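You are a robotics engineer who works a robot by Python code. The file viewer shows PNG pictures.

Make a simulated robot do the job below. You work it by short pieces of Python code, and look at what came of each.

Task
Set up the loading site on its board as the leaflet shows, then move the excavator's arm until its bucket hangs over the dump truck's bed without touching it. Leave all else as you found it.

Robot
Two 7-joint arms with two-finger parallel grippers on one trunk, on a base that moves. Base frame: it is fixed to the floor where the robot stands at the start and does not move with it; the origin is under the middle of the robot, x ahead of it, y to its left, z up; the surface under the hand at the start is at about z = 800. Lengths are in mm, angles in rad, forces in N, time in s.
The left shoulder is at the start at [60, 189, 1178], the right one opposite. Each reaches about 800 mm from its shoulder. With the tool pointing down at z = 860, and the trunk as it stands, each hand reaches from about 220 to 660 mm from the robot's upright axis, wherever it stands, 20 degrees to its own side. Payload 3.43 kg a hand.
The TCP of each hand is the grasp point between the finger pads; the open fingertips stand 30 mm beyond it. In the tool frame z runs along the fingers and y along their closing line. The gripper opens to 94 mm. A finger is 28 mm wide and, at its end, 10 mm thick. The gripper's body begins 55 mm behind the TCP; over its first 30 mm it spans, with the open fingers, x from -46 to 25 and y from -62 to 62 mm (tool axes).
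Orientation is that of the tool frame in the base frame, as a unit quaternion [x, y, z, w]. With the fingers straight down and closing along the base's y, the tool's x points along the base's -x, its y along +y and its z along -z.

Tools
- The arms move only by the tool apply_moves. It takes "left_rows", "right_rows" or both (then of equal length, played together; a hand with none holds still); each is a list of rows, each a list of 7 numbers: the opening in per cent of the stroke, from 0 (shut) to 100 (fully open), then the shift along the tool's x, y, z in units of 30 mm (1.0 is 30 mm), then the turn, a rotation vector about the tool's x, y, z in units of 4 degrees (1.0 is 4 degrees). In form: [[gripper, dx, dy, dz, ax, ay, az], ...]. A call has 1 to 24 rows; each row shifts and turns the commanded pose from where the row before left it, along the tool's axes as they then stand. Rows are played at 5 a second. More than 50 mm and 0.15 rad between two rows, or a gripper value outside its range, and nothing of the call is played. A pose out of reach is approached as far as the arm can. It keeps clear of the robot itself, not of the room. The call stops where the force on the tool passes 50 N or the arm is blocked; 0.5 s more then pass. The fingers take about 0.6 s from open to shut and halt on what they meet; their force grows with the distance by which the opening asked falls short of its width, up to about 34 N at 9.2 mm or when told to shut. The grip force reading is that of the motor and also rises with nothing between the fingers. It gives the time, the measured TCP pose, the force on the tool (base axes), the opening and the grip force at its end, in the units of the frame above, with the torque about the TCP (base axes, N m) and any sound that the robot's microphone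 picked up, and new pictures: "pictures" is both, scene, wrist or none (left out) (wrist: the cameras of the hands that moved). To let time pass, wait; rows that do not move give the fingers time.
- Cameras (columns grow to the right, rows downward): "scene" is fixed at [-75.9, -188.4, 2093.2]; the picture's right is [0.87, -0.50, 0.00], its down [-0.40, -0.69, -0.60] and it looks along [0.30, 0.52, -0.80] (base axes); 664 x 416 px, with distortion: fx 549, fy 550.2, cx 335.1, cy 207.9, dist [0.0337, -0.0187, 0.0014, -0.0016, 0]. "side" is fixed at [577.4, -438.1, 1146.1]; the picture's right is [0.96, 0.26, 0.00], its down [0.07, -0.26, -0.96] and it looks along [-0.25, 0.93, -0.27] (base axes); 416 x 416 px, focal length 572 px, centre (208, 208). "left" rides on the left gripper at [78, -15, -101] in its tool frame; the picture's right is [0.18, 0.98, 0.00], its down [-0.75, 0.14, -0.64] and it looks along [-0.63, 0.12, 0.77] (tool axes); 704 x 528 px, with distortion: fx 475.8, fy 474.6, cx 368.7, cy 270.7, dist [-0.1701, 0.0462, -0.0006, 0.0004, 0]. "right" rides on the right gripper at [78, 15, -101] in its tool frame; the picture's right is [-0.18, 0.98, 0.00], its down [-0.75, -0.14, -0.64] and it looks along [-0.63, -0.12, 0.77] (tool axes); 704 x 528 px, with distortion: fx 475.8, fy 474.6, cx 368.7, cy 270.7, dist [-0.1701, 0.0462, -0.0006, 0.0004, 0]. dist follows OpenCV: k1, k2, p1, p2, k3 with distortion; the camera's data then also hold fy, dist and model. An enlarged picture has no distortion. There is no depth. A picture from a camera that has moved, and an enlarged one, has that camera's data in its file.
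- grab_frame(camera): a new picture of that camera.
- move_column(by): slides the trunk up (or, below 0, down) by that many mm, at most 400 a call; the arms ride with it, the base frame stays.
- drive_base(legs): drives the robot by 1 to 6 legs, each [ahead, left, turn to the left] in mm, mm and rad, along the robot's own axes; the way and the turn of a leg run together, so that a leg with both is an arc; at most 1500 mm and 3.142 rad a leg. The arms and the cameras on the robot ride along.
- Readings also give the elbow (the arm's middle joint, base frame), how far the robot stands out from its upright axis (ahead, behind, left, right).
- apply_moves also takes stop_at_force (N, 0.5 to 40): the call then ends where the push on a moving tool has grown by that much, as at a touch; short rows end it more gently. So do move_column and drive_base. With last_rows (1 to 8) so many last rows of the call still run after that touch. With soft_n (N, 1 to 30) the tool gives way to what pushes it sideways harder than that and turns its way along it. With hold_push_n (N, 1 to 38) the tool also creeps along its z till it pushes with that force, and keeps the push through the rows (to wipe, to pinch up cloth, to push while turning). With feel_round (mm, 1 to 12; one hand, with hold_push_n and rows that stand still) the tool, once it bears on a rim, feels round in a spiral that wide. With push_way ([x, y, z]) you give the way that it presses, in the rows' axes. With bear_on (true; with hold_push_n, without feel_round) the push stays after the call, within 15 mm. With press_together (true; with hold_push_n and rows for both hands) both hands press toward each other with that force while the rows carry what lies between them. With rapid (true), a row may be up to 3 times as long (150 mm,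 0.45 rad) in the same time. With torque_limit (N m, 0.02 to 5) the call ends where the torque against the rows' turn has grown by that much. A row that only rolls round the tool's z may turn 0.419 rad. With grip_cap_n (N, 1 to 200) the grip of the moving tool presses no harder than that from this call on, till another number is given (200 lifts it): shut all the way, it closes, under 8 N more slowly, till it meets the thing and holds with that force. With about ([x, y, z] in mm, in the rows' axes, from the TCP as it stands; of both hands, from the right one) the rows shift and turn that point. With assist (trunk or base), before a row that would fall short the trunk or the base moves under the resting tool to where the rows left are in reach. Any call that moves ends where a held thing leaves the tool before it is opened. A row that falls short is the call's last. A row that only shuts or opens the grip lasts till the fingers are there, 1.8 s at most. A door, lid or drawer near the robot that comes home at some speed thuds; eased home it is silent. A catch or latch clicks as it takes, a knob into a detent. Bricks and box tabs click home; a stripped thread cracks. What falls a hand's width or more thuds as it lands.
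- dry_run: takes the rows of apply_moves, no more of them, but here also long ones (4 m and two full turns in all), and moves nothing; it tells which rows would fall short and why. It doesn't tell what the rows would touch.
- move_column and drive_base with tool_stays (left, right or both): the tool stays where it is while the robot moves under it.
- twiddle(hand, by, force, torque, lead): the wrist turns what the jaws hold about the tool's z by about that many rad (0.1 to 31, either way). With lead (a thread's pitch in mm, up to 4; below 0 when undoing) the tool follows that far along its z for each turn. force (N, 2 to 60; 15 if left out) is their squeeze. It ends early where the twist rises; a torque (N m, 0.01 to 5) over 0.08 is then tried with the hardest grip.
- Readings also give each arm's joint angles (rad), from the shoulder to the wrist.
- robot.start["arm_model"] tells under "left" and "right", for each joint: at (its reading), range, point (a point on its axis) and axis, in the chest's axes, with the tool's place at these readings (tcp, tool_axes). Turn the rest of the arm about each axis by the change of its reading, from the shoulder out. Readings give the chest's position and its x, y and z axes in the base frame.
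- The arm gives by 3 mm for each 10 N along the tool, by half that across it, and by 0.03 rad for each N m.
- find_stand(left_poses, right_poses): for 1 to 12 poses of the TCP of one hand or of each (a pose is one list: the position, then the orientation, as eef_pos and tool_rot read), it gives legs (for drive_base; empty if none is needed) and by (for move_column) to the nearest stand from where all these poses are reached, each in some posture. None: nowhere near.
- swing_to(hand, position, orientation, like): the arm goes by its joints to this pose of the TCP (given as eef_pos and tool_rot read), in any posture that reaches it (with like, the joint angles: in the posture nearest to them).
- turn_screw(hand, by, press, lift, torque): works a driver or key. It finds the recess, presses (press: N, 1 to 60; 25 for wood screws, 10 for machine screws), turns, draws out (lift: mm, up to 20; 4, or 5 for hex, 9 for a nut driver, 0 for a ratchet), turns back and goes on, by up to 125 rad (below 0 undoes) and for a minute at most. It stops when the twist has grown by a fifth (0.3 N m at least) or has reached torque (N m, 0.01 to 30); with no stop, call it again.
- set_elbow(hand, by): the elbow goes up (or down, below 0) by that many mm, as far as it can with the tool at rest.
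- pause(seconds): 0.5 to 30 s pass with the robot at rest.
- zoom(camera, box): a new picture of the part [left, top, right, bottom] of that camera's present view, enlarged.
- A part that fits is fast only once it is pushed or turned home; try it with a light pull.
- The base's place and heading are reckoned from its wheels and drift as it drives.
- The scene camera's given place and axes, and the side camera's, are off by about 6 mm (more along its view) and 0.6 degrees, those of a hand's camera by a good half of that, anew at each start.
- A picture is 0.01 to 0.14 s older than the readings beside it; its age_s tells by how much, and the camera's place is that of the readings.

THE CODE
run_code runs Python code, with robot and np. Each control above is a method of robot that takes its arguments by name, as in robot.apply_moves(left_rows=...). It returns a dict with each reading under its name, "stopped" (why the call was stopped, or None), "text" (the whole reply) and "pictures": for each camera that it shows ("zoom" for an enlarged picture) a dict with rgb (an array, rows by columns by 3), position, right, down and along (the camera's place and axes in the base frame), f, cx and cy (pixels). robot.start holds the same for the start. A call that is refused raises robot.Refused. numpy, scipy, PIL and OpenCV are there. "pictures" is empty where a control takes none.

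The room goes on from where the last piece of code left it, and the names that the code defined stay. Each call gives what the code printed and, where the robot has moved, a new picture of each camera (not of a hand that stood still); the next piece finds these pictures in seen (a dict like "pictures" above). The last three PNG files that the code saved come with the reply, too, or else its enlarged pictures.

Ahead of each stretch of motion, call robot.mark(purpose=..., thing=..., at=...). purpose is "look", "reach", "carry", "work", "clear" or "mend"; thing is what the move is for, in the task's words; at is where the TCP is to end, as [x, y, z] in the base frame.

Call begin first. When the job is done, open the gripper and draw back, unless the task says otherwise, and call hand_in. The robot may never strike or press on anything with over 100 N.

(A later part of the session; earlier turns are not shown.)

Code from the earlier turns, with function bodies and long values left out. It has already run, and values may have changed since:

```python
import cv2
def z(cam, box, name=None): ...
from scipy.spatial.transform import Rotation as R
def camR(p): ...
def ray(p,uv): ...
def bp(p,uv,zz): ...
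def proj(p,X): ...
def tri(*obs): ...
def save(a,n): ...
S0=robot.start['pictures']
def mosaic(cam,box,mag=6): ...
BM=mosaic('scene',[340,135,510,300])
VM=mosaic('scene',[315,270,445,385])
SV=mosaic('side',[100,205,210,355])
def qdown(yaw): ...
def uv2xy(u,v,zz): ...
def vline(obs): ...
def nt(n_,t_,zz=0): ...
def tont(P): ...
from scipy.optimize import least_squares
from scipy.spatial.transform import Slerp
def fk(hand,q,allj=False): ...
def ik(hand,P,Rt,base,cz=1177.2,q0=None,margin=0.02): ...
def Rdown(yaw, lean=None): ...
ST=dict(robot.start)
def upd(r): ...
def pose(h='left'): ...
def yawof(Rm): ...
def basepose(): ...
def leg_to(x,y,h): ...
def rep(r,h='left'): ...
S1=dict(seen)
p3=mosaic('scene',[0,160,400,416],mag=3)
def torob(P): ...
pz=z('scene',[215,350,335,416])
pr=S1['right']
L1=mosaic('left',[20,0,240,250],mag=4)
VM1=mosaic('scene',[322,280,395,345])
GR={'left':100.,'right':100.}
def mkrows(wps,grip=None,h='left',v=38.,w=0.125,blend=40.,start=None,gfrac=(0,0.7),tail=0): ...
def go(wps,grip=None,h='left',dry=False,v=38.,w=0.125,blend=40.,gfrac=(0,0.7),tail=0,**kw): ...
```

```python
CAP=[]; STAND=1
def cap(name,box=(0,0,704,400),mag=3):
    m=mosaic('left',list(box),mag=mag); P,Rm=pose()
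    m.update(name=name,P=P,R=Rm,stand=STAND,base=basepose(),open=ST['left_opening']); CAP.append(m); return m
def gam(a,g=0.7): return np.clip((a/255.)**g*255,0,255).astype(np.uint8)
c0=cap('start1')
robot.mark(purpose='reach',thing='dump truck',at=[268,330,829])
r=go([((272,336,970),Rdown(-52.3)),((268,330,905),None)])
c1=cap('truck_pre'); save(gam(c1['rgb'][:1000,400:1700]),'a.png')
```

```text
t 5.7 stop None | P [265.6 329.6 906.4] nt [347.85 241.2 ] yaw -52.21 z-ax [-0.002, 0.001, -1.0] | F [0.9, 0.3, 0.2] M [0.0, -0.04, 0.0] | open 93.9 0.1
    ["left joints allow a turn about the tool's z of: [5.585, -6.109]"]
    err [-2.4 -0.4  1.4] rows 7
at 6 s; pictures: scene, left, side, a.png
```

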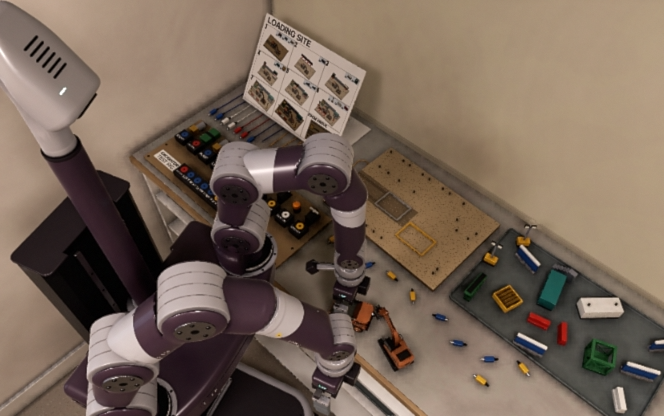

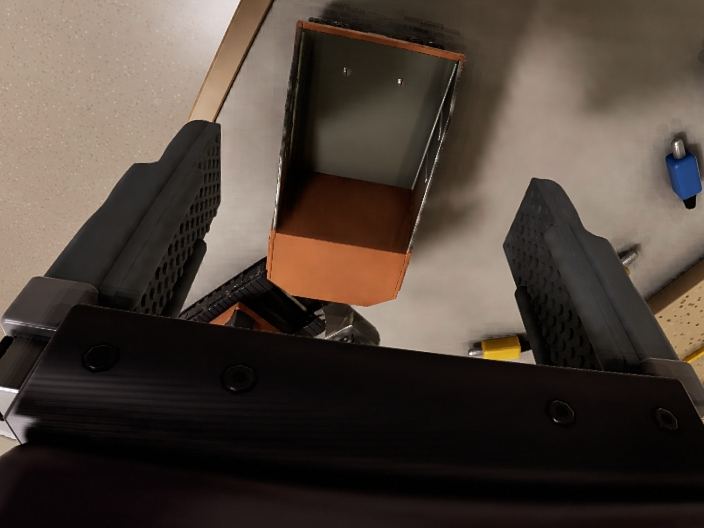

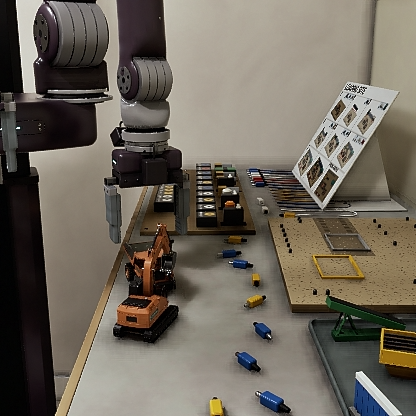

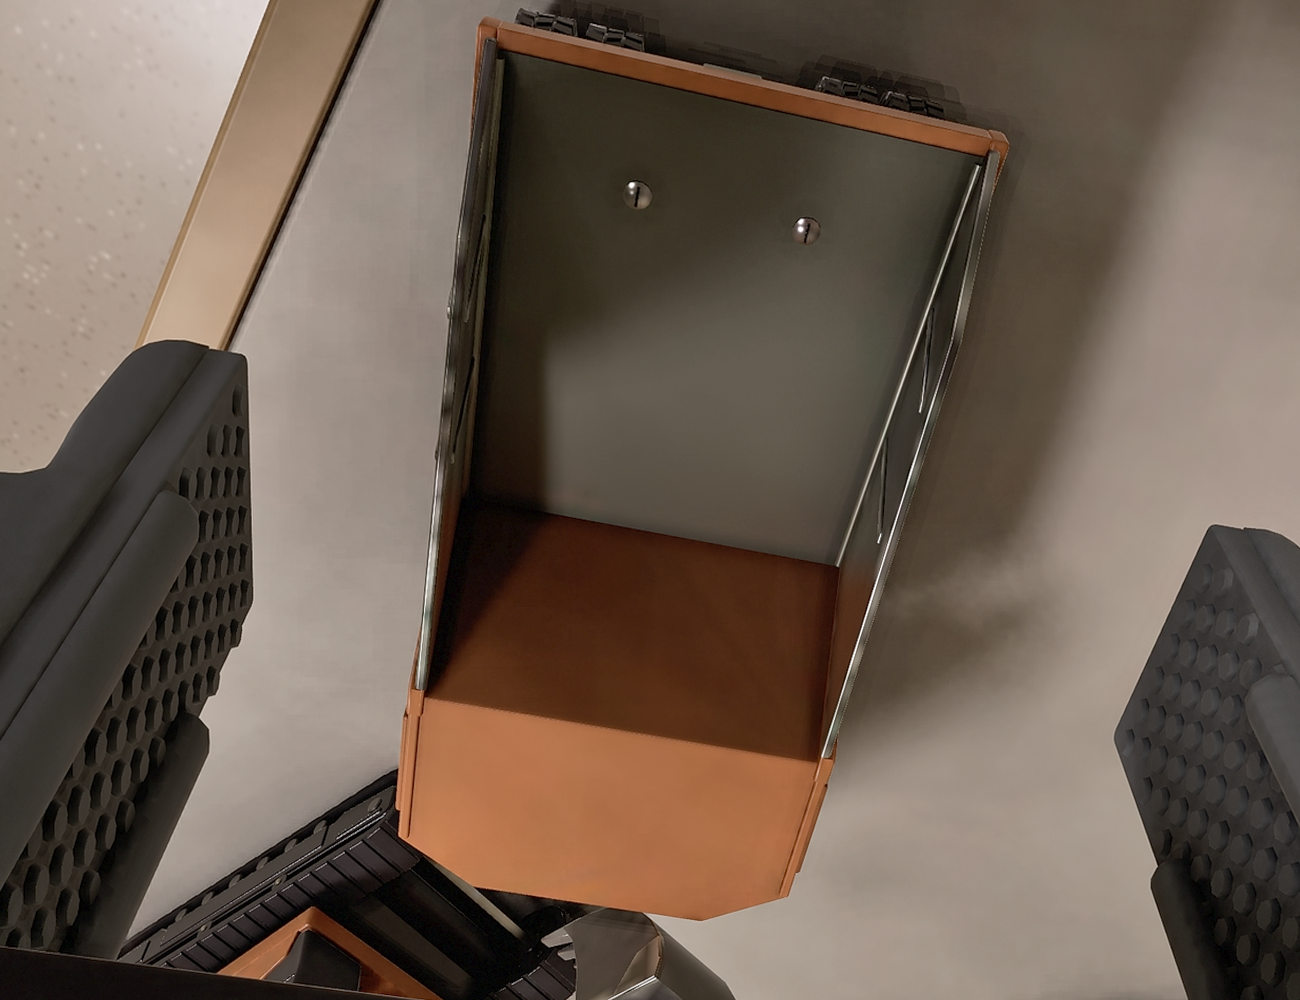

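```python
def totool(X,c=None):
    P,Rm=pose() if c is None else (c['P'],c['R']); return (np.atleast_2d(X)-P)@Rm
def fromtool(X,c=None):
    P,Rm=pose() if c is None else (c['P'],c['R']); return np.atleast_2d(X)@Rm.T+P
off=np.array([400,0])
print('cam in tool',totool(c1['position']), camR(c1)@c1['R'])
print('fingers proj',proj(c1,fromtool([[14,-47,30],[-14,-47,30],[14,47,30],[-14,47,30]]))-off)
for uv in [(243,355),(253,605),(1212,527),(1115,740)]:
    print(totool(bp(c1,np.array(uv)+off,c1['P'][2]-30)))
X=bp(c1,np.array([(483,18),(1008,135)])+off,845); print('bed rear',X,totool(X))
X=bp(c1,np.array([(400,838),(785,897),(478,888),(702,920),(412,690),(833,760)])+off,856); print('canopy',X,totool(X))
X=bp(c1,np.array([(515,12),(945,100)])+off,810); print('rear tyres',X,totool(X))
print(tri((c1,np.array((400,838))+off),(L1,(103,210))),tri((c1,np.array((785,897))+off),(L1,(578,277))),tri((c1,np.array((478,888))+off),(L1,(213,290))),tri((c1,np.array((702,920))+off),(L1,(492,326))))
```

```text
cam in tool [[ 77.08 -13.09 -99.85]] [[ 0.18  0.98  0.  ]
 [-0.75  0.14 -0.64]
 [-0.63  0.11  0.77]]
fingers proj [[ 237.2   383.72]
 [ 244.25  629.81]
 [1173.99  543.39]
 [1079.43  756.05]]
[[ 16.93 -46.4   30.07]]
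[[-10.69 -46.01  30.02]]
[[16.48 50.06 29.99]]
[[-11.03  50.16  29.94]]
bed rear [[215.92 344.87 845.  ]
 [260.27 378.05 845.  ]] [[ 42.4  -29.85  61.5 ]
 [ 41.44  25.53  61.45]]
canopy [[276.76 263.35 856.  ]
 [321.14 296.24 856.  ]
 [290.44 264.41 856.  ]
 [316.61 284.2  856.  ]
 [261.36 283.82 856.  ]
 [306.14 317.03 856.  ]] [[-59.28 -31.74  50.32]
 [-60.49  23.49  50.27]
 [-66.83 -20.27  50.3 ]
 [-67.23  12.53  50.27]
 [-33.67 -31.36  50.37]
 [-34.87  24.38  50.32]]
rear tyres [[219.75 340.14 810.  ]
 [262.8  373.5  810.  ]] [[ 36.25 -29.69  96.49]
 [ 36.23  24.77  96.44]]
(array([273.7 , 269.83, 862.51]), [1.1, 1.1]) (array([316.27, 300.89, 862.13]), [1.0, 1.0]) (array([286.56, 270.62, 862.93]), [0.6, 0.6]) (array([311.82, 289.19, 862.4 ]), [0.7, 0.7])
at 6 s; pictures: none, as the robot has not moved
```

```python
for nm,c in [('S0',dict(S0['left'],P=np.array(robot.start['left_eef_pos']),R=R.from_quat(robot.start['left_tool_rot']).as_matrix())),('c0',c0),('c1',c1)]:
    print(nm,totool(c['position'],c),(camR(c)@c['R']).round(4).tolist())
robot.mark(purpose='reach',thing='dump truck',at=[267,320,834.5])
r=go([((266.9,319.7,885),Rdown(-53.3)),((266.9,319.7,834.5),None)],grip=80,v=25,blend=12)
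```

```text
S0 [[ 79.43 -14.44 -99.78]] [[0.1827, 0.9832, 0.0031], [-0.7515, 0.1418, -0.6443], [-0.6339, 0.1153, 0.7648]]
c0 [[  77.65  -13.63 -101.3 ]] [[0.1865, 0.9824, 0.0001], [-0.7526, 0.143, -0.6428], [-0.6316, 0.1198, 0.766]]
c1 [[ 77.08 -13.09 -99.85]] [[0.1807, 0.9835, 0.0019], [-0.7534, 0.1396, -0.6427], [-0.6323, 0.1148, 0.7662]]
t 7.1 stop None | P [267.3 319.2 834.7] nt [346.55 230.74] yaw -53.39 z-ax [0.001, -0.003, -1.0] | F [-0.8, 0.3, -0.1] M [0.02, -0.02, 0.02] | open 74.9 0.1
    ["left joints allow a turn about the tool's z of: [5.585, -6.109]"]
    err [ 0.4 -0.5  0.2] rows 5
at 7 s; pictures: scene, left, side
```

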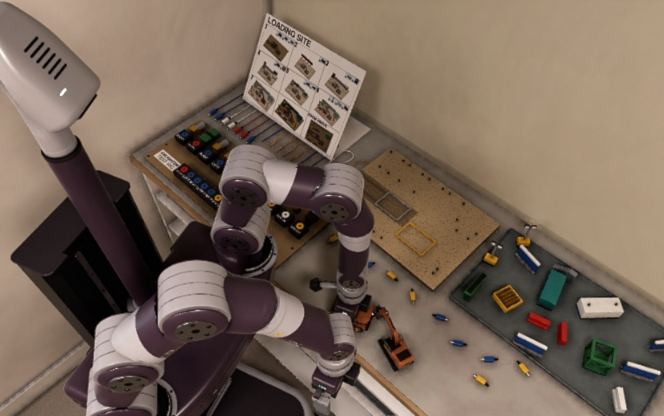

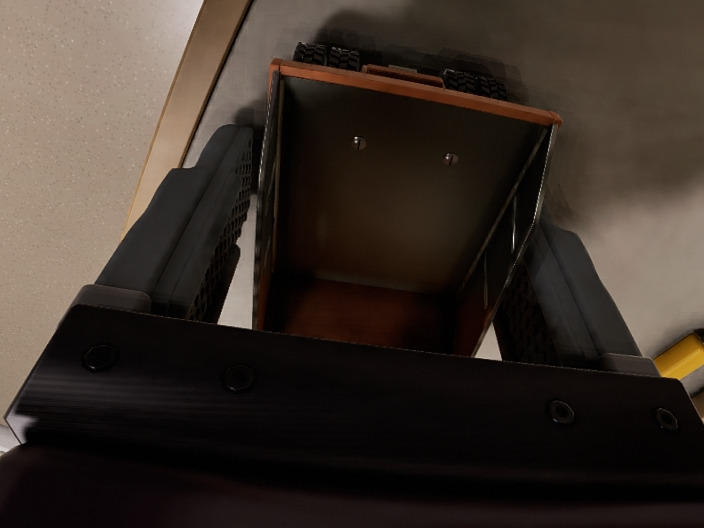

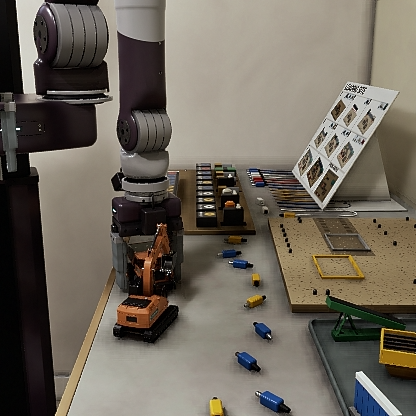

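```python
c2=cap('truck_at')
def grip(val,cap_n=None,h='left',n=1):
    kw={} if cap_n is None else dict(grip_cap_n=cap_n)
    r=upd(robot.apply_moves(**{h+'_rows':[[val,0,0,0,0,0,0]]*n},**kw)); GR[h]=val; rep(r,h); return r
r=grip(0,20)
c3=cap('truck_grip')
print(totool(c2['position'],c2),totool(c3['position'],c3))
p=z('side',[95,215,205,325]); save(gam(p['rgb']),'a.png')
```

```text
t 8.4 stop None | P [267.6 318.8 835.1] nt [346.72 230.27] yaw -53.49 z-ax [0.001, -0.003, -1.0] | F [-1.2, 0.4, 0.1] M [-0.07, 0.03, -0.02] | open 56.8 18.9
    ["left joints allow a turn about the tool's z of: [5.585, -6.109]"]
[[  77.85  -13.18 -102.  ]] [[  77.85  -13.18 -101.9 ]]
at 9 s; pictures: scene, left, side, a.png
```

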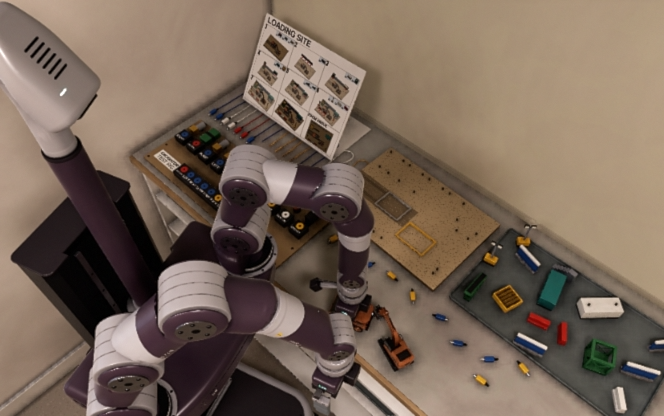

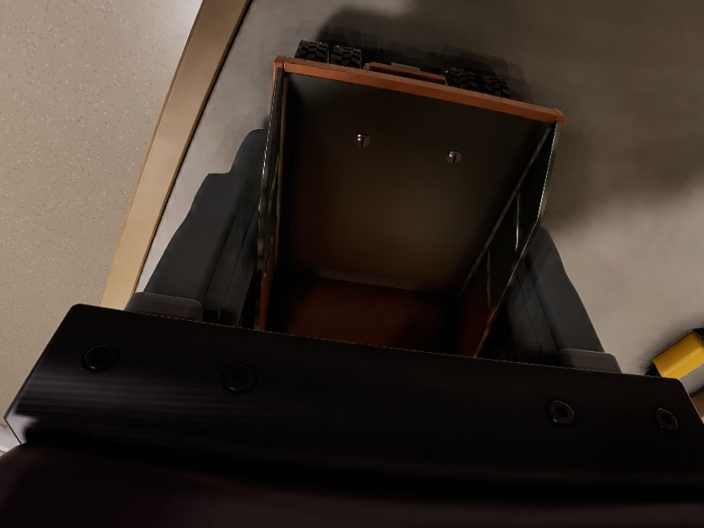

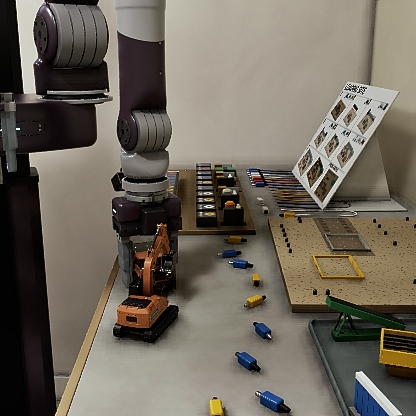

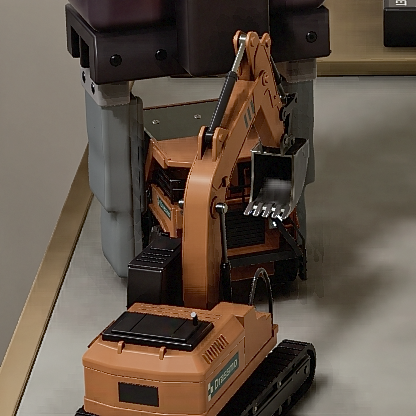

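```python
robot.mark(purpose='carry',thing='dump truck',at=[559,560,849])
r=go([((259,330.5,843),None),((254,338,905),None)],v=22,blend=10)
c4=cap('truck_lift')
p=z('side',[85,175,205,295]); save(gam(p['rgb']),'a.png')
```

```text
t 10.2 stop None | P [254.8 338.2 904.2] nt [339.92 252.5 ] yaw -53.39 z-ax [0.004, -0.002, -1.0] | F [-0.6, 0.2, -1.7] M [-0.03, 0.02, 0.0] | open 56.8 19.5
    ["left joints allow a turn about the tool's z of: [5.585, -6.109]"]
    err [ 0.8  0.2 -0.8] rows 6
at 11 s; pictures: scene, left, side, a.png
```

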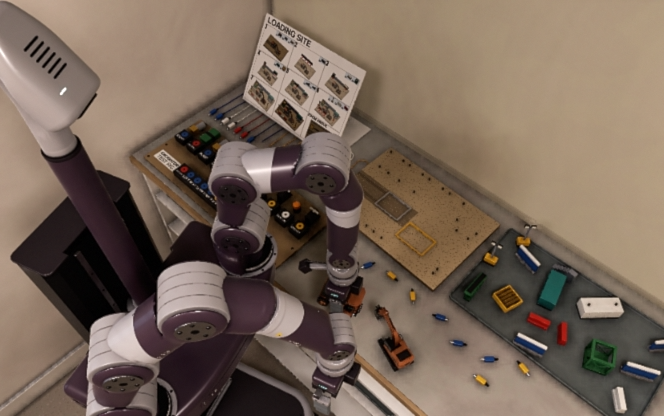

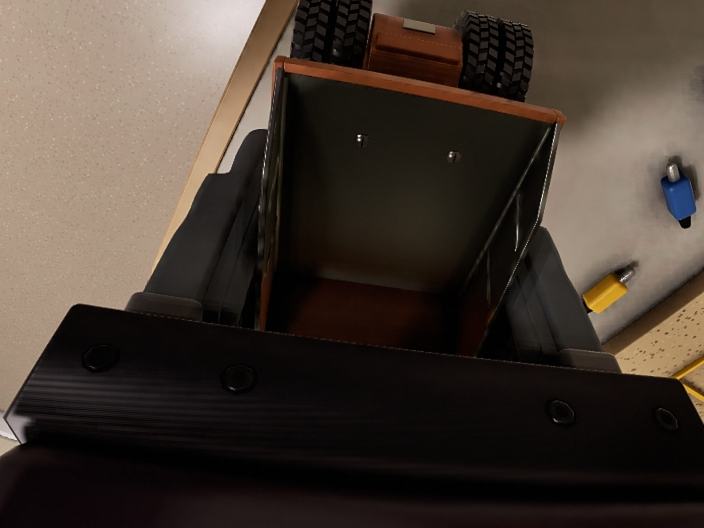

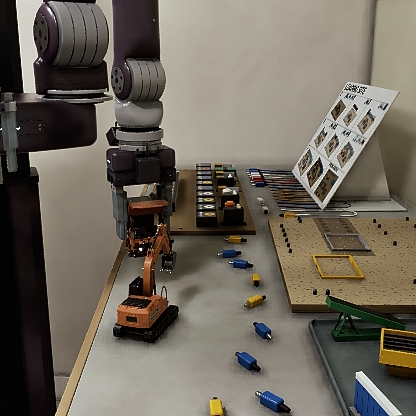

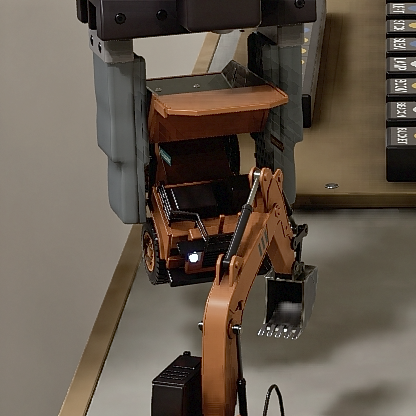

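```python
m=mosaic('scene',[305,265,385,335]); save(cv2.resize(gam(m['rgb'],0.6),None,fx=2,fy=2,interpolation=cv2.INTER_CUBIC),'a.png')
p=z('side',[112,190,182,270]); save(cv2.resize(gam(p['rgb'],0.6),None,fx=2,fy=2,interpolation=cv2.INTER_CUBIC),'b.png')
for zz in [815,825,835,845,855,865]: print(zz,proj(p,[[280,290,zz]])*2)
```

```text
815 [378.64 961.03]
825 [376.49 895.21]
835 [374.33 828.96]
845 [372.15 762.29]
855 [369.96 695.19]
865 [367.75 627.65]
at 11 s; pictures: a.png, b.png
```

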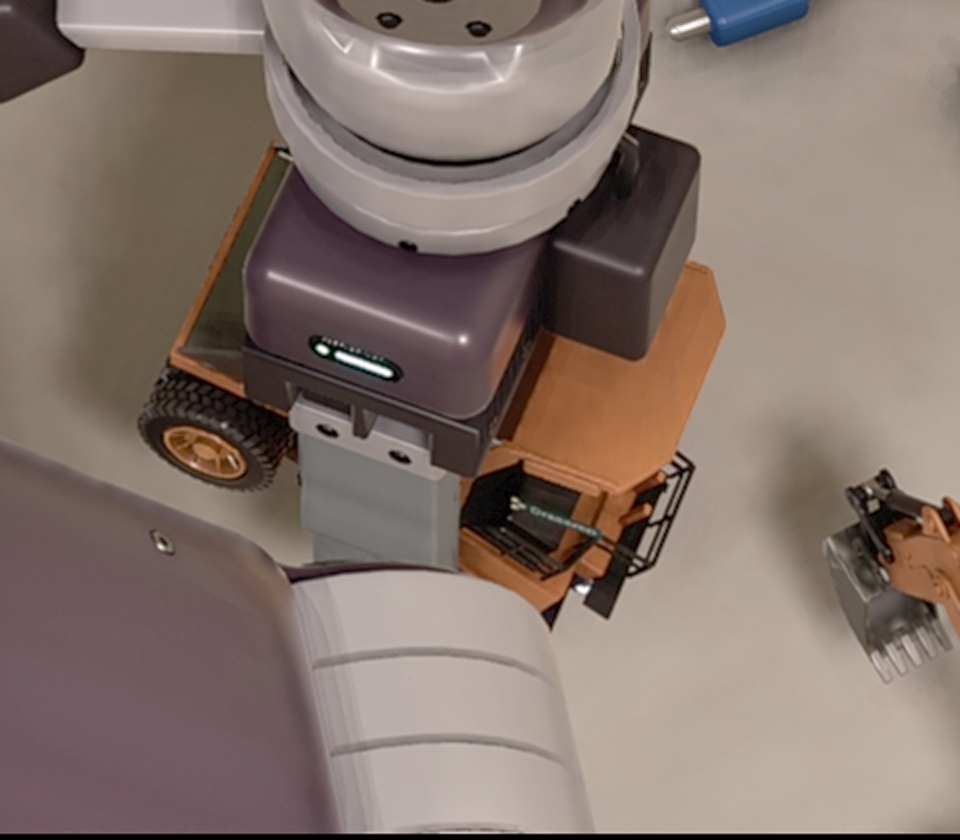

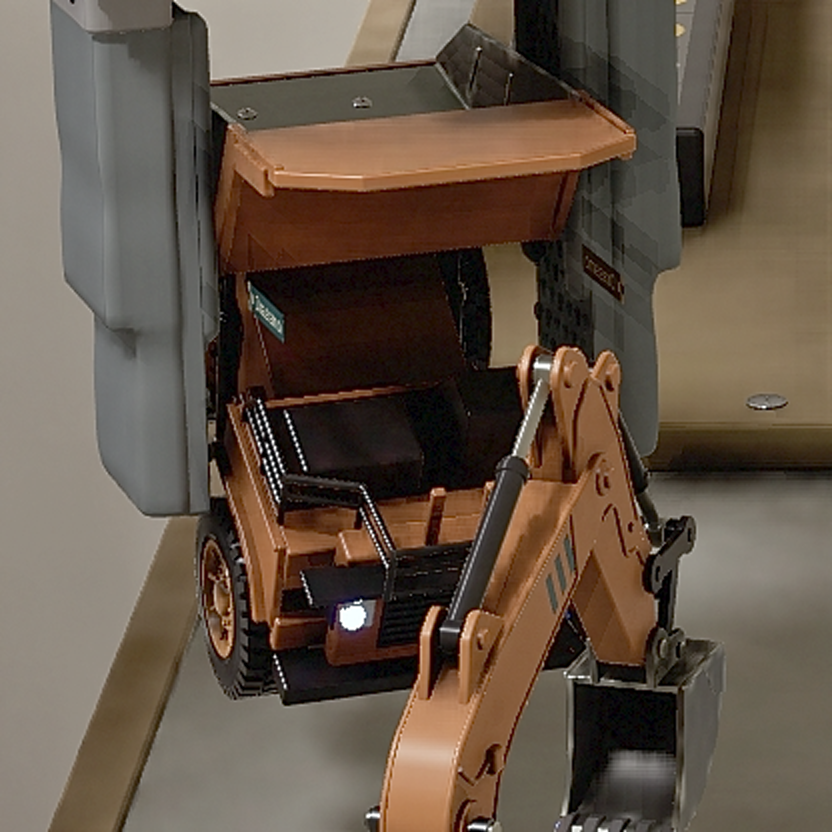

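```python
robot.mark(purpose='carry',thing='dump truck',at=[559,560,849])
r=go([((400,445,925),Rdown(25)),((559,560,893),Rdown(104.3))],v=36,w=0.14,blend=100)
c5=cap('truck_over')
p=z('side',[270,150,400,290]); save(cv2.resize(gam(p['rgb'],0.7),None,fx=2,fy=2,interpolation=cv2.INTER_CUBIC),'a.png')
```

```text
t 15.3 stop None | P [557.5 560.8 892.5] nt [693.15 380.58] yaw 104.38 z-ax [0.0, -0.0, -1.0] | F [0.0, -0.4, -1.2] M [0.0, 0.02, -0.03] | open 56.8 19.7
    ["left joints allow a turn about the tool's z of: [4.538, -1.396]"]
    err [-1.5  0.8 -0.5] rows 22
at 15 s; pictures: scene, left, side, a.png
```

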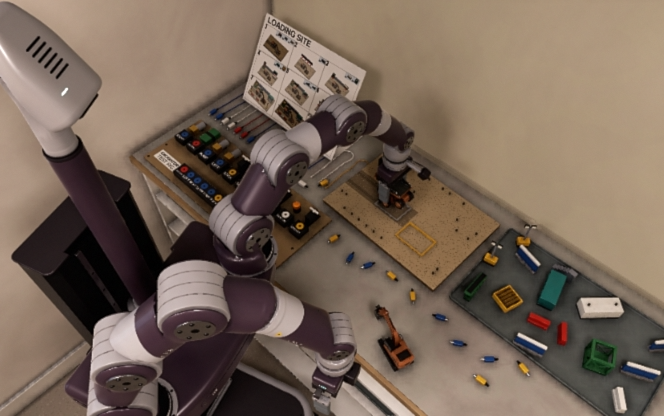

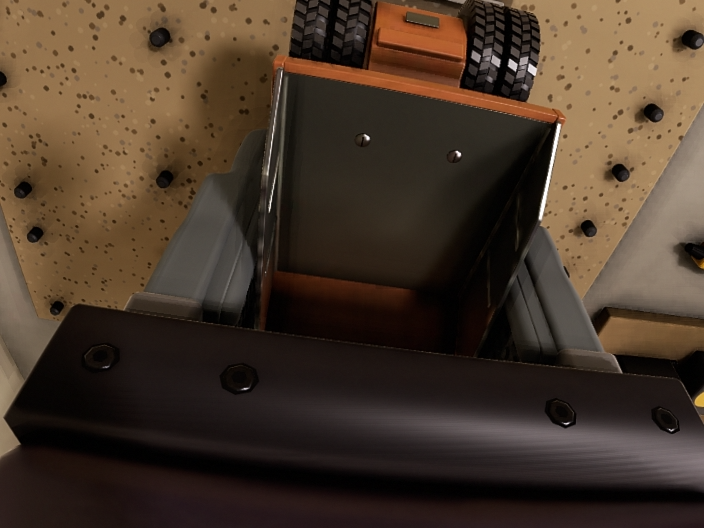

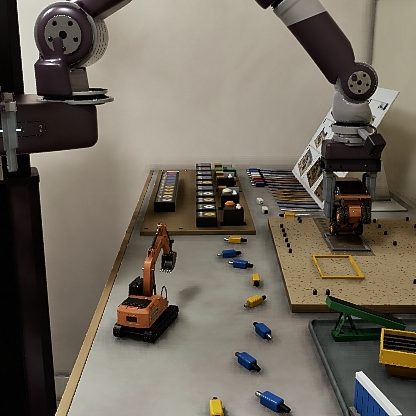

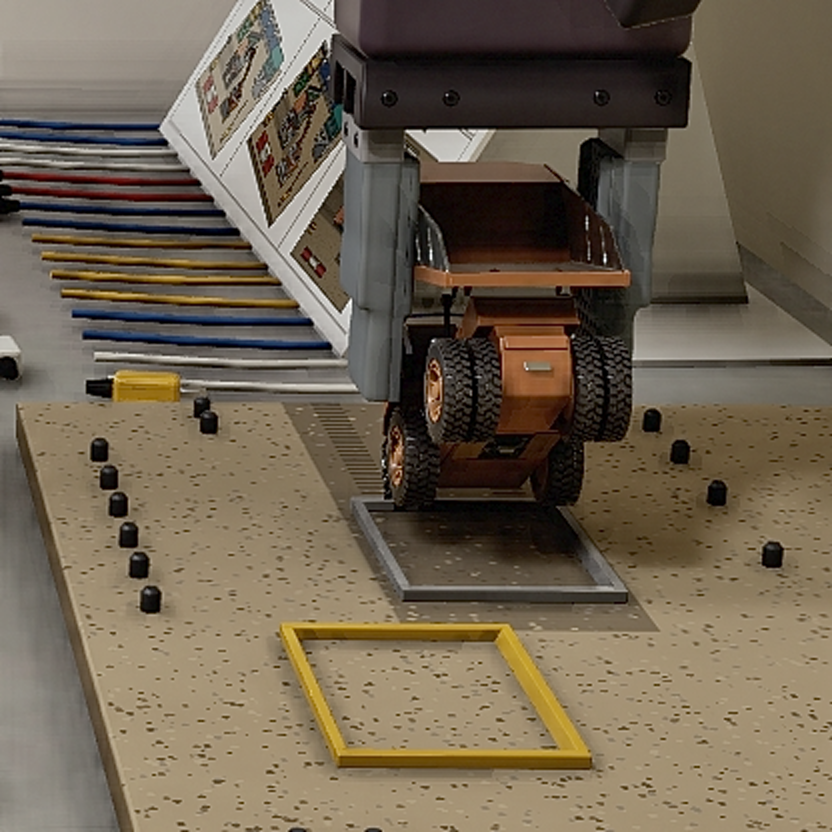

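```python
import scipy.sparse as sp
def TT(Rm,t): M=np.eye(4); M[:3,:3]=Rm; M[:3,3]=t; return M
def camT(p):
    Rm=camR(p).T; u,_,vt=np.linalg.svd(Rm); return TT(u@vt,np.array(p['position'],float))
def withT(p,M):
    q=dict(p); q['position']=M[:3,3].copy(); q['right'],q['down'],q['along']=M[:3,0].copy(),M[:3,1].copy(),M[:3,2].copy(); return q
def dT(x): return TT(R.from_rotvec(x[3:6]).as_matrix(),x[:3])
inv=np.linalg.inv
def xf(M,X): X=np.array(X,float); return X@M[:3,:3].T+M[:3,3]
cs=bp(BM,[(305,73),(960,537),(556,925)],806); print(cs,np.linalg.norm(cs[0]-cs[1]),np.linalg.norm(cs[2]-cs[1]))
ang=np.radians(14.3-90); ctr=(cs[0]+cs[2])/2
WB0=TT(R.from_euler('z',ang).as_matrix(),ctr); print(ctr)   # board frame: x to the right along the bench, y to the back
RES=0.25; X0,Y0=-220,-160; GW,GH=1760,1280
def ortho(p,zz=0,res=RES,x0=X0,y0=Y0,w=GW,h=GH):
    gx,gy=np.meshgrid(x0+res*np.arange(w),y0+res*(h-1-np.arange(h)))
    X=np.c_[gx.ravel(),gy.ravel(),np.full(gx.size,zz)]
    uv=proj(p,X); dep=(X-p['position'])@np.array(p['along']); uv[dep<20]=-1e4
    uv=np.clip(uv,-1e4,1e4).astype(np.float32)
    return cv2.remap(p['rgb'],uv[:,0].reshape(h,w),uv[:,1].reshape(h,w),cv2.INTER_LINEAR)
BM2=mosaic('scene',[318,140,505,295]); SB2=mosaic('side',[262,205,416,320])
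ins=lambda p:withT(p,inv(WB0)@camT(p))
o1=ortho(ins(BM)); o2=ortho(ins(BM2)); o3=ortho(ins(c5)); o4=ortho(ins(c0))
save(cv2.resize(np.vstack([np.hstack([o1,o2]),np.hstack([o3,o4])]),None,fx=0.4,fy=0.4,interpolation=cv2.INTER_AREA),'a.png')
```

```text
[[683.19 772.1  806.  ]
 [787.41 362.7  806.  ]
 [496.48 289.27 806.  ]] 422.46131178975696 300.05911196051767
[589.84 530.68 806.  ]
at 15 s; pictures: a.png
```

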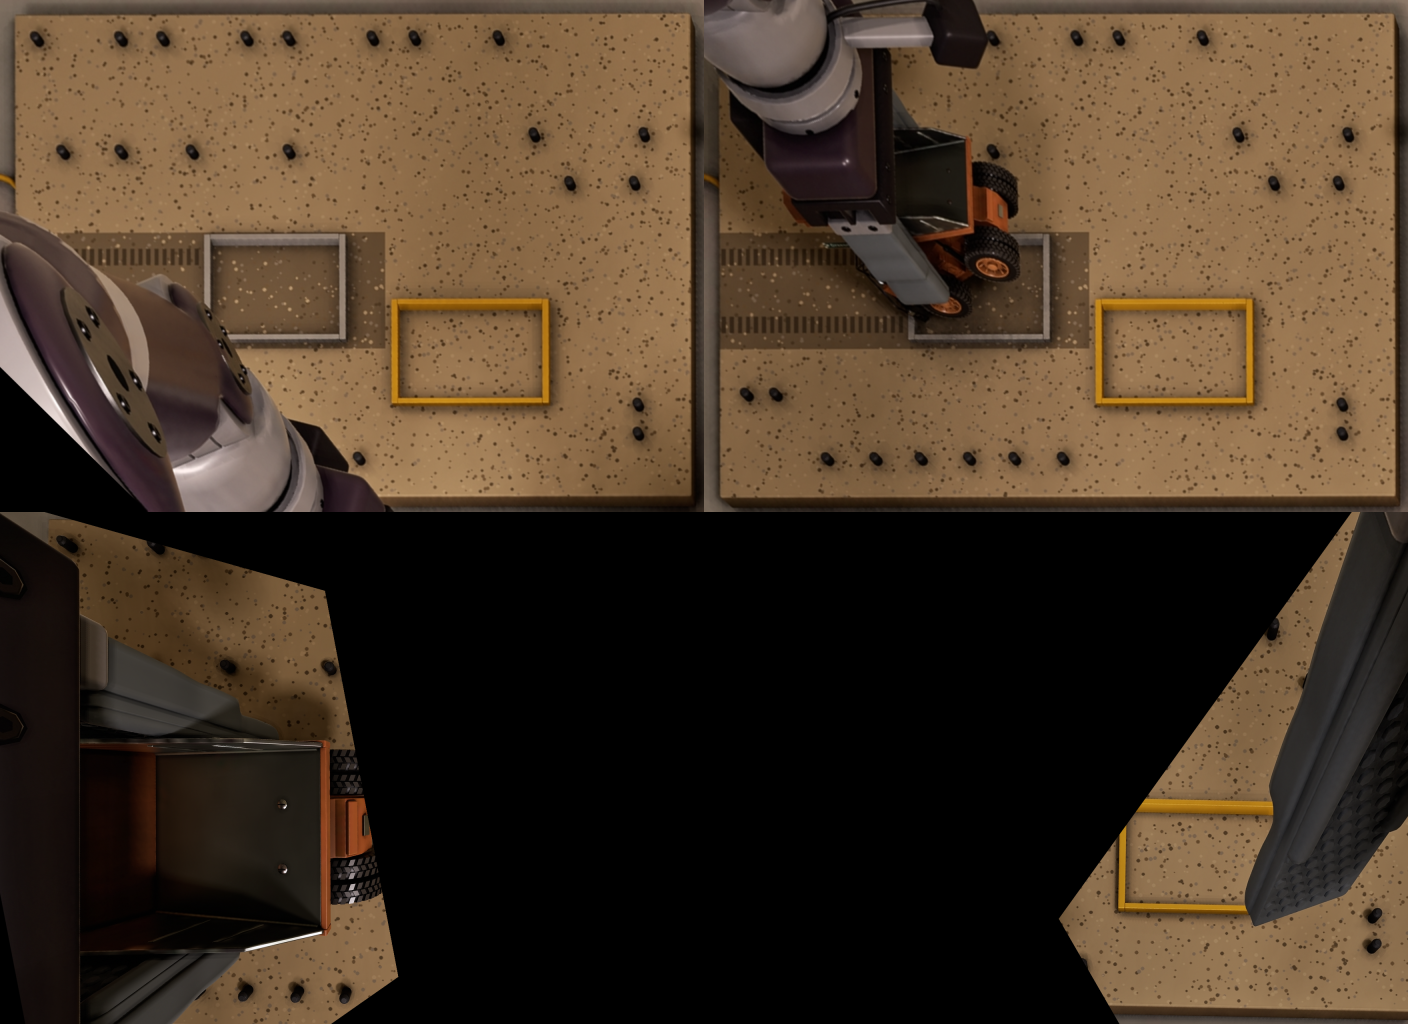

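```python
def bandp(o):
    g=np.log(o.astype(np.float32).mean(2)+12); return cv2.GaussianBlur(g,(0,0),1.6)-cv2.GaussianBlur(g,(0,0),9)
def g2p(x,y): return (x-X0)/RES,(GH-1)-(y-Y0)/RES
mask=np.zeros((GH,GW),np.uint8); cv2.fillPoly(mask,[np.int32(np.array([(0,195),(100,225),(200,270),(270,340),(360,420),(410,512),(0,512)])*2.5)],1)
REF=np.where(mask[...,None]>0,o2,o1); REFB=bandp(REF)
gpts=np.array([(x,y) for x in np.arange(-200,201,10.) for y in np.arange(-140,141,10.)])
def match(p,search=10,half=32,thr=0.62):
    o=ortho(p); ob=bandp(o); val=cv2.erode((o.sum(2)>0).astype(np.uint8),np.ones((9,9),np.uint8))
    s=int(search/RES); out=[]
    obp=cv2.copyMakeBorder(ob,s,s,s,s,cv2.BORDER_CONSTANT,value=0)
    for x,y in gpts:
        i,j=[int(round(a)) for a in g2p(x,y)]
        if not val[j,i]: continue
        t=REFB[j-half:j+half+1,i-half:i+half+1]
        if np.abs(t).max()>0.75: continue
        w=obp[j-half:j+half+1+2*s,i-half:i+half+1+2*s]
        c=cv2.matchTemplate(w,t,cv2.TM_CCOEFF_NORMED); _,mx,_,(a,b)=cv2.minMaxLoc(c)
        if mx<thr or not(0<a<2*s and 0<b<2*s): continue
        da=0.5*(c[b,a-1]-c[b,a+1])/(c[b,a-1]-2*mx+c[b,a+1]); db=0.5*(c[b-1,a]-c[b+1,a])/(c[b-1,a]-2*mx+c[b+1,a])
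        out.append((x,y,x+(a+da-s)*RES,y-(b+db-s)*RES,mx))
    out=np.array(out)
    if len(out)<6: return None
    Hh,inl=cv2.findHomography(out[:,:2],out[:,2:4],cv2.RANSAC,0.6 if search>3 else 0.35)
    if Hh is None: return None
    out=out[inl.ravel()>0]
    return out[:,:2],np.atleast_2d(proj(p,np.c_[out[:,2:4],np.zeros(len(out))]))
def pnp(p,Xm,uv,prior=(8,0.015)):
    M0=camT(p); X=np.c_[Xm,np.zeros(len(Xm))] if Xm.shape[1]==2 else Xm
    def f(x): return np.r_[((proj(withT(p,M0@dT(x)),X)-uv)/1.0).ravel(),x[:3]/prior[0],x[3:]/prior[1]]
    s=least_squares(f,np.zeros(6),loss='soft_l1',x_scale=[1,1,1,.005,.005,.005])
    return withT(p,M0@dT(s.x)),np.sqrt(np.mean(s.fun[:-6]**2))
def reg(p,search=12):
    m=match(p,search,thr=0.5)
    if m is None: return None
    p,e=pnp(p,*m); m=match(p,2.0)
    if m is None: return None
    p,e=pnp(p,*m); p['m']=m; p['e']=e; return p
s0=dict(S0['left'],P=np.array(robot.start['left_eef_pos']),R=R.from_quat(robot.start['left_tool_rot']).as_matrix(),stand=0,name='s0')
REG={}
for nm,c in [('s0',s0),('c0',c0),('c5',c5),('side',SB2)]:
    q=reg(ins(c),16); REG[nm]=q
    if q is None: print(nm,'none'); continue
    print(nm,len(q['m'][0]),round(q['e'],2),q['position'],q['position']-ins(c)['position'],R.from_matrix(camT(q)[:3,:3]@camT(ins(c))[:3,:3].T).as_rotvec(degrees=True))
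```

```text
s0 159 0.07 [  66.59 -373.97  277.22] [-4.17  6.64 -9.18] [ 0.09 -0.36 -0.06]
c0 167 0.19 [  35.62 -269.37  277.3 ] [-10.39   4.31  -9.  ] [-0.35 -0.22  1.2 ]
c5 none
side 625 0.18 [ 938.28 -245.14  335.7 ] [ 2.59  6.2  -4.4 ] [-0.13  0.18  0.51]
at 15 s; pictures: none, as the robot has not moved
```

```python
WB={1:camT(c0)@inv(camT(REG['c0']))}   # board -> odometry frame of that stand
q=reg(withT(c5,inv(WB[1])@camT(c5)),14); REG['c5']=q; print(len(q['m'][0]),q['e'])
for nm,c in [('c1',c1),('c4',c4)]:
    q=reg(withT(c,inv(WB[1])@camT(c)),14); print(nm,None if q is None else (len(q['m'][0]),q['e']))
for nm,c in [('c0',c0),('c5',c5)]:
    M=camT(c)@inv(camT(REG[nm])); print(nm,M[:3,3],R.from_matrix(M[:3,:3]).as_euler('xyz',degrees=True))
    M=TT(c['R'],c['P']); print('   tcp in board (nominal mount)',(camT(REG[nm])@inv(camT(c))@M)[:3,3])
fm=mosaic('left',[0,100,704,400],mag=2)
save(gam(np.vstack([c0['rgb'][300:1000,400:1800],c1['rgb'][300:1000,400:1800]]),0.55),'a.png')
```

```text
103 0.3564536440947778
c1 None
c4 (6, np.float64(0.11488457443342971))
c0 [591.67 515.69 816.77] [  0.35   0.22 -76.9 ]
   tcp in board (nominal mount) [ 103.75 -230.41  175.73]
c5 [590.54 503.85 814.58] [ -0.36  -0.13 -76.97]
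   tcp in board (nominal mount) [-62.75 -19.84  77.94]
at 15 s; pictures: a.png
```

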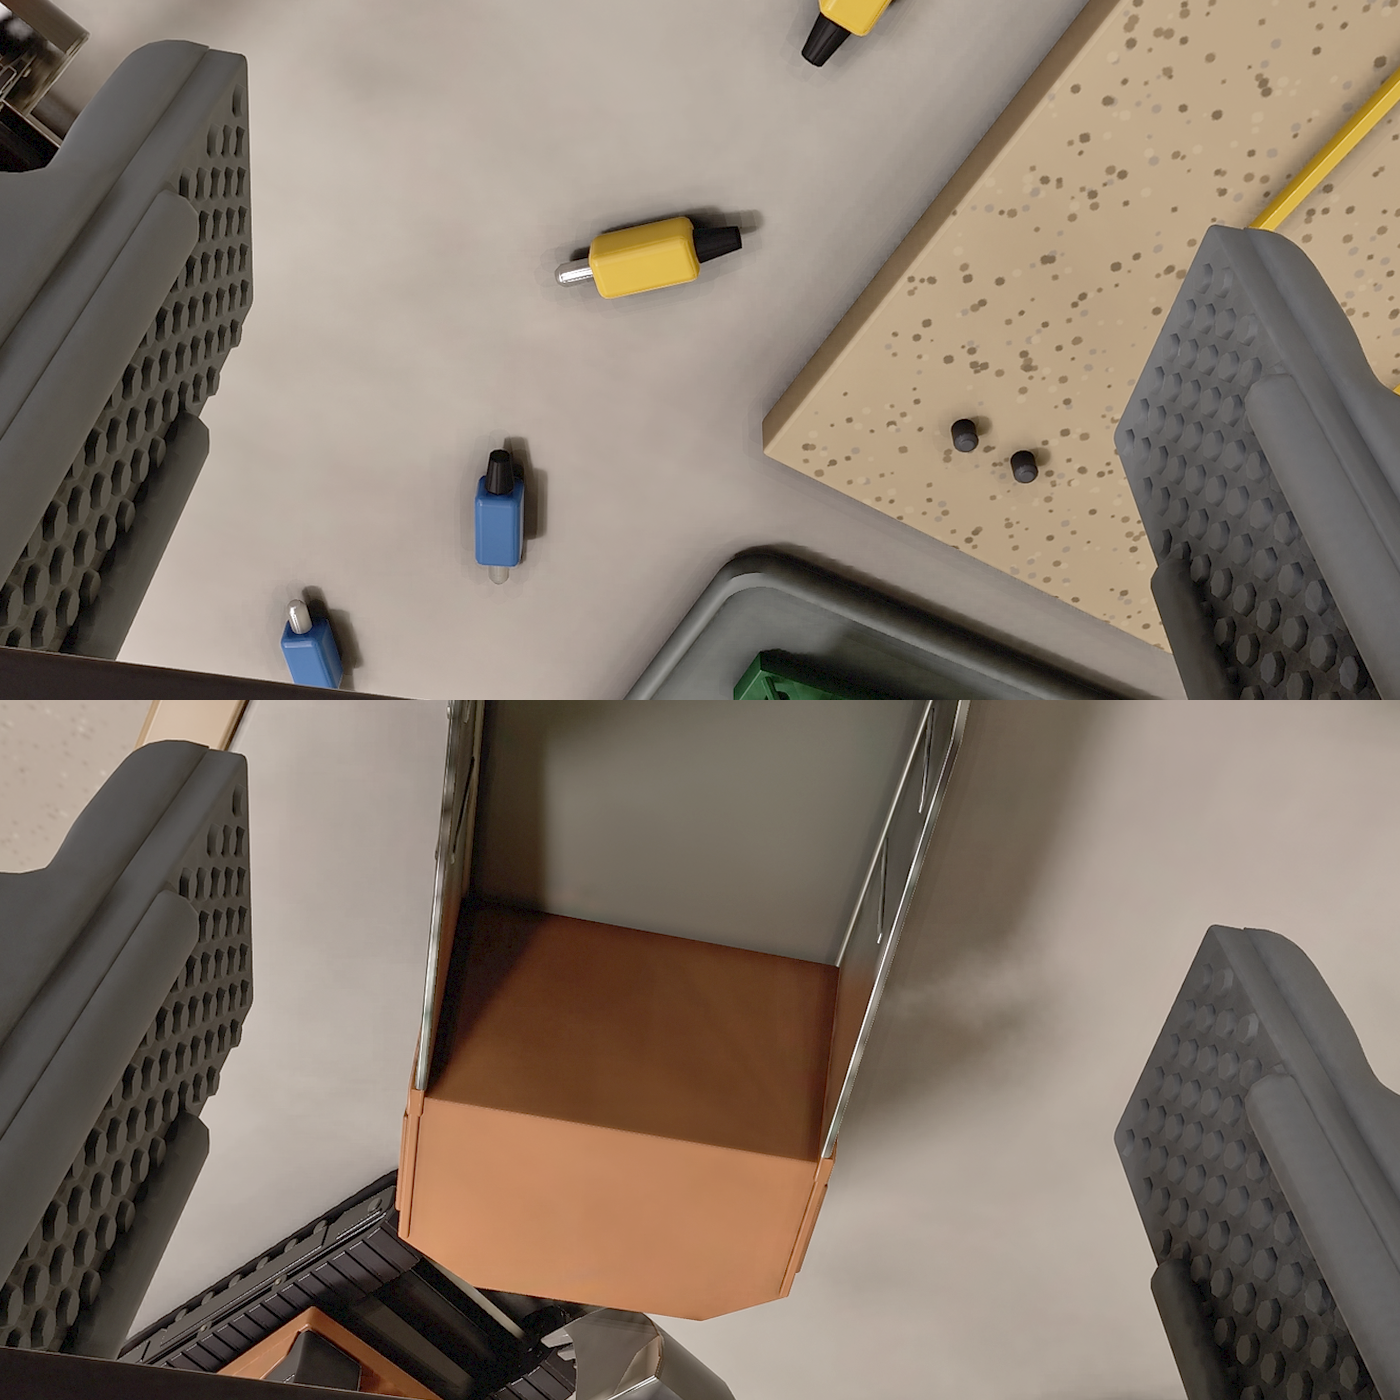

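```python
def toolT(c): return TT(c['R'],c['P'])
def meanT(Ms): return TT(R.from_matrix(np.array([M[:3,:3] for M in Ms])).mean().as_matrix(),np.mean([M[:3,3] for M in Ms],0))
def logT(M): return np.r_[M[:3,3],R.from_matrix(M[:3,:3]).as_rotvec()]
TN=meanT([inv(toolT(c))@camT(c) for c in [s0,c0,c1,c2,c4,c5]]); TN[:3,3]=(TN[:3,3]+np.array([78,-15,-101]))/2; print(TN)
SC0=ins(BM)
def mapfix(Xm,mp):
    M=camT(SC0).copy(); M=TT(R.from_rotvec([mp[0],mp[1],0]).as_matrix(),[0,0,0])@M; M[:3,3]*=1+mp[2]
    return np.atleast_2d(bp(withT(SC0,M),proj(SC0,np.c_[Xm,np.zeros(len(Xm))]),0))
OBS=[dict(c=s0,q=REG['s0']),dict(c=c0,q=REG['c0']),dict(c=c5,q=REG['c5'])]
FING=[((14,-47,30),(643,355)),((-14,-47,30),(653,605)),((14,47,30),(1612,527)),((-14,47,30),(1515,740))]
def ba(verbose=True,src='both'):
    st=sorted({o['c']['stand'] for o in OBS}); nv=len(OBS)
    W0={s:meanT([camT(o['c'])@inv(camT(o['q'])) for o in OBS if o['c']['stand']==s]) for s in st}
    sub=[slice(None,None,max(1,len(o['q']['m'][0])//40)) for o in OBS]
    def unpack(x):
        he=x[:6]; mp=x[6:9]; zt=x[9:12]; sd=x[12:18]
        Ws={}
        for i,s in enumerate(st):
            a=x[18+3*i:21+3*i]; yaw=R.from_matrix(W0[s][:3,:3]).as_euler('xyz')[2]+a[2]
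            Ws[s]=TT((R.from_rotvec([zt[1],zt[2],0])*R.from_euler('z',yaw)).as_matrix(),[W0[s][0,3]+a[0],W0[s][1,3]+a[1],812+zt[0]])
        vs=[camT(o['q'])@dT(x[18+3*len(st)+6*i:24+3*len(st)+6*i]) for i,o in enumerate(OBS)]
        return TN@dT(he),mp,Ws,vs,sd
    def f(x,full=False):
        HE,mp,Ws,vs,sd=unpack(x); r=[x[:3]/2.5,x[3:6]/0.005,mp[:2]/0.008,mp[2:]/0.006,x[10:12]/0.0015]; pe=[]
        for o,M,s in zip(OBS,vs,sub):
            Xm,uv=o['q']['m']; r.append(((proj(withT(o['q'],M),mapfix(Xm[s],mp))-uv[s])/(0.6*o['q']['f']/1427+0.2)).ravel())
            Tt=Ws[o['c']['stand']]@M@inv(HE)
            e1=logT(inv(toolT(o['c']))@Tt); e2=logT(inv(camT(o['c'])@inv(TN))@Tt); pe.append((e1,e2))
            e={'both':(e1+e2)/2,'tcp':e1,'cam':e2}[src]; r.append(np.r_[e[:3]/0.6,e[3:]/0.002])
        Xm,uv=REG['side']['m']; r.append(((proj(withT(REG['side'],camT(REG['side'])@dT(sd)),mapfix(Xm[::8],mp))-uv[::8])/0.6).ravel())
        r.append(((proj(withT(c1,HE),[a for a,_ in FING])-[b for _,b in FING])/8).ravel())
        return (np.concatenate(r),pe) if full else np.concatenate(r)
    n=18+3*len(st)+6*nv; xs=np.r_[[1,1,1,.003,.003,.003],[.003]*3,[1,.003,.003],[1,1,1,.003,.003,.003],[1,1,.003]*len(st),[1,1,1,.003,.003,.003]*nv]
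    s=least_squares(f,np.zeros(n),x_scale=xs,max_nfev=15)
    HE,mp,Ws,vs,sd=unpack(s.x); sig=np.sqrt(np.diag(np.linalg.pinv(s.jac.T@s.jac)))
    if verbose:
        print('cost',s.cost,'HE t',HE[:3,3],'rot deg',np.degrees(s.x[3:6]),'sig',sig[:3],np.degrees(sig[3:6]),'map',(mp*1000),'z',812+s.x[9],'tilt',s.x[10:12]*1000)
        for o,(e1,e2) in zip(OBS,f(s.x,True)[1]): print('  ',o['c']['name'],o['c']['stand'],e1[:3],e1[3:]*1000,'|',e2[:3],e2[3:]*1000)
        for k,M in Ws.items(): print('  W',k,M[:3,3],R.from_matrix(M[:3,:3]).as_euler('xyz',degrees=True))
    return HE,mp,Ws,vs,sd
HE,MP,WS,VS,SD=ba()
print(mapfix(xf(inv(WB0),cs)[:,:2],MP))
```

```text
[[   0.18   -0.75   -0.63   78.  ]
 [   0.98    0.14    0.12  -14.39]
 [   0.     -0.64    0.77 -100.99]
 [   0.      0.      0.      1.  ]]
cost 23.72195809129022 HE t [ 73.18 -14.4  -97.95] rot deg [-0.02 -0.28 -0.26] sig [0.49 0.49 0.9 ] [0.08 0.14 0.16] map [-0.2   1.52 -4.84] z 812.6873038935867 tilt [-0.5   0.63]
   s0 0 [ 0.56 -0.11  0.89] [ 0.95 -1.97  0.3 ] | [-0.56  0.11 -0.1 ] [-0.18  1.   -0.3 ]
   start1 1 [-0.22  0.21 -0.14] [ 0.04  0.24 -1.53] | [ 0.14 -0.96  0.24] [1.56 0.78 1.71]
   truck_over 1 [-0.32  0.02 -0.61] [ 0.71  1.08 -1.16] | [ 0.   -0.7  -0.28] [-0.39 -1.14  0.59]
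  W 0 [587.44 524.77 812.69] [ -0.04  -0.02 -75.58]
  W 1 [590.98 509.21 812.69] [ -0.04  -0.02 -76.97]
[[-210.03  149.59    0.  ]
 [ 210.64  148.97    0.  ]
 [ 209.93 -149.52    0.  ]]
at 15 s; pictures: none, as the robot has not moved
```

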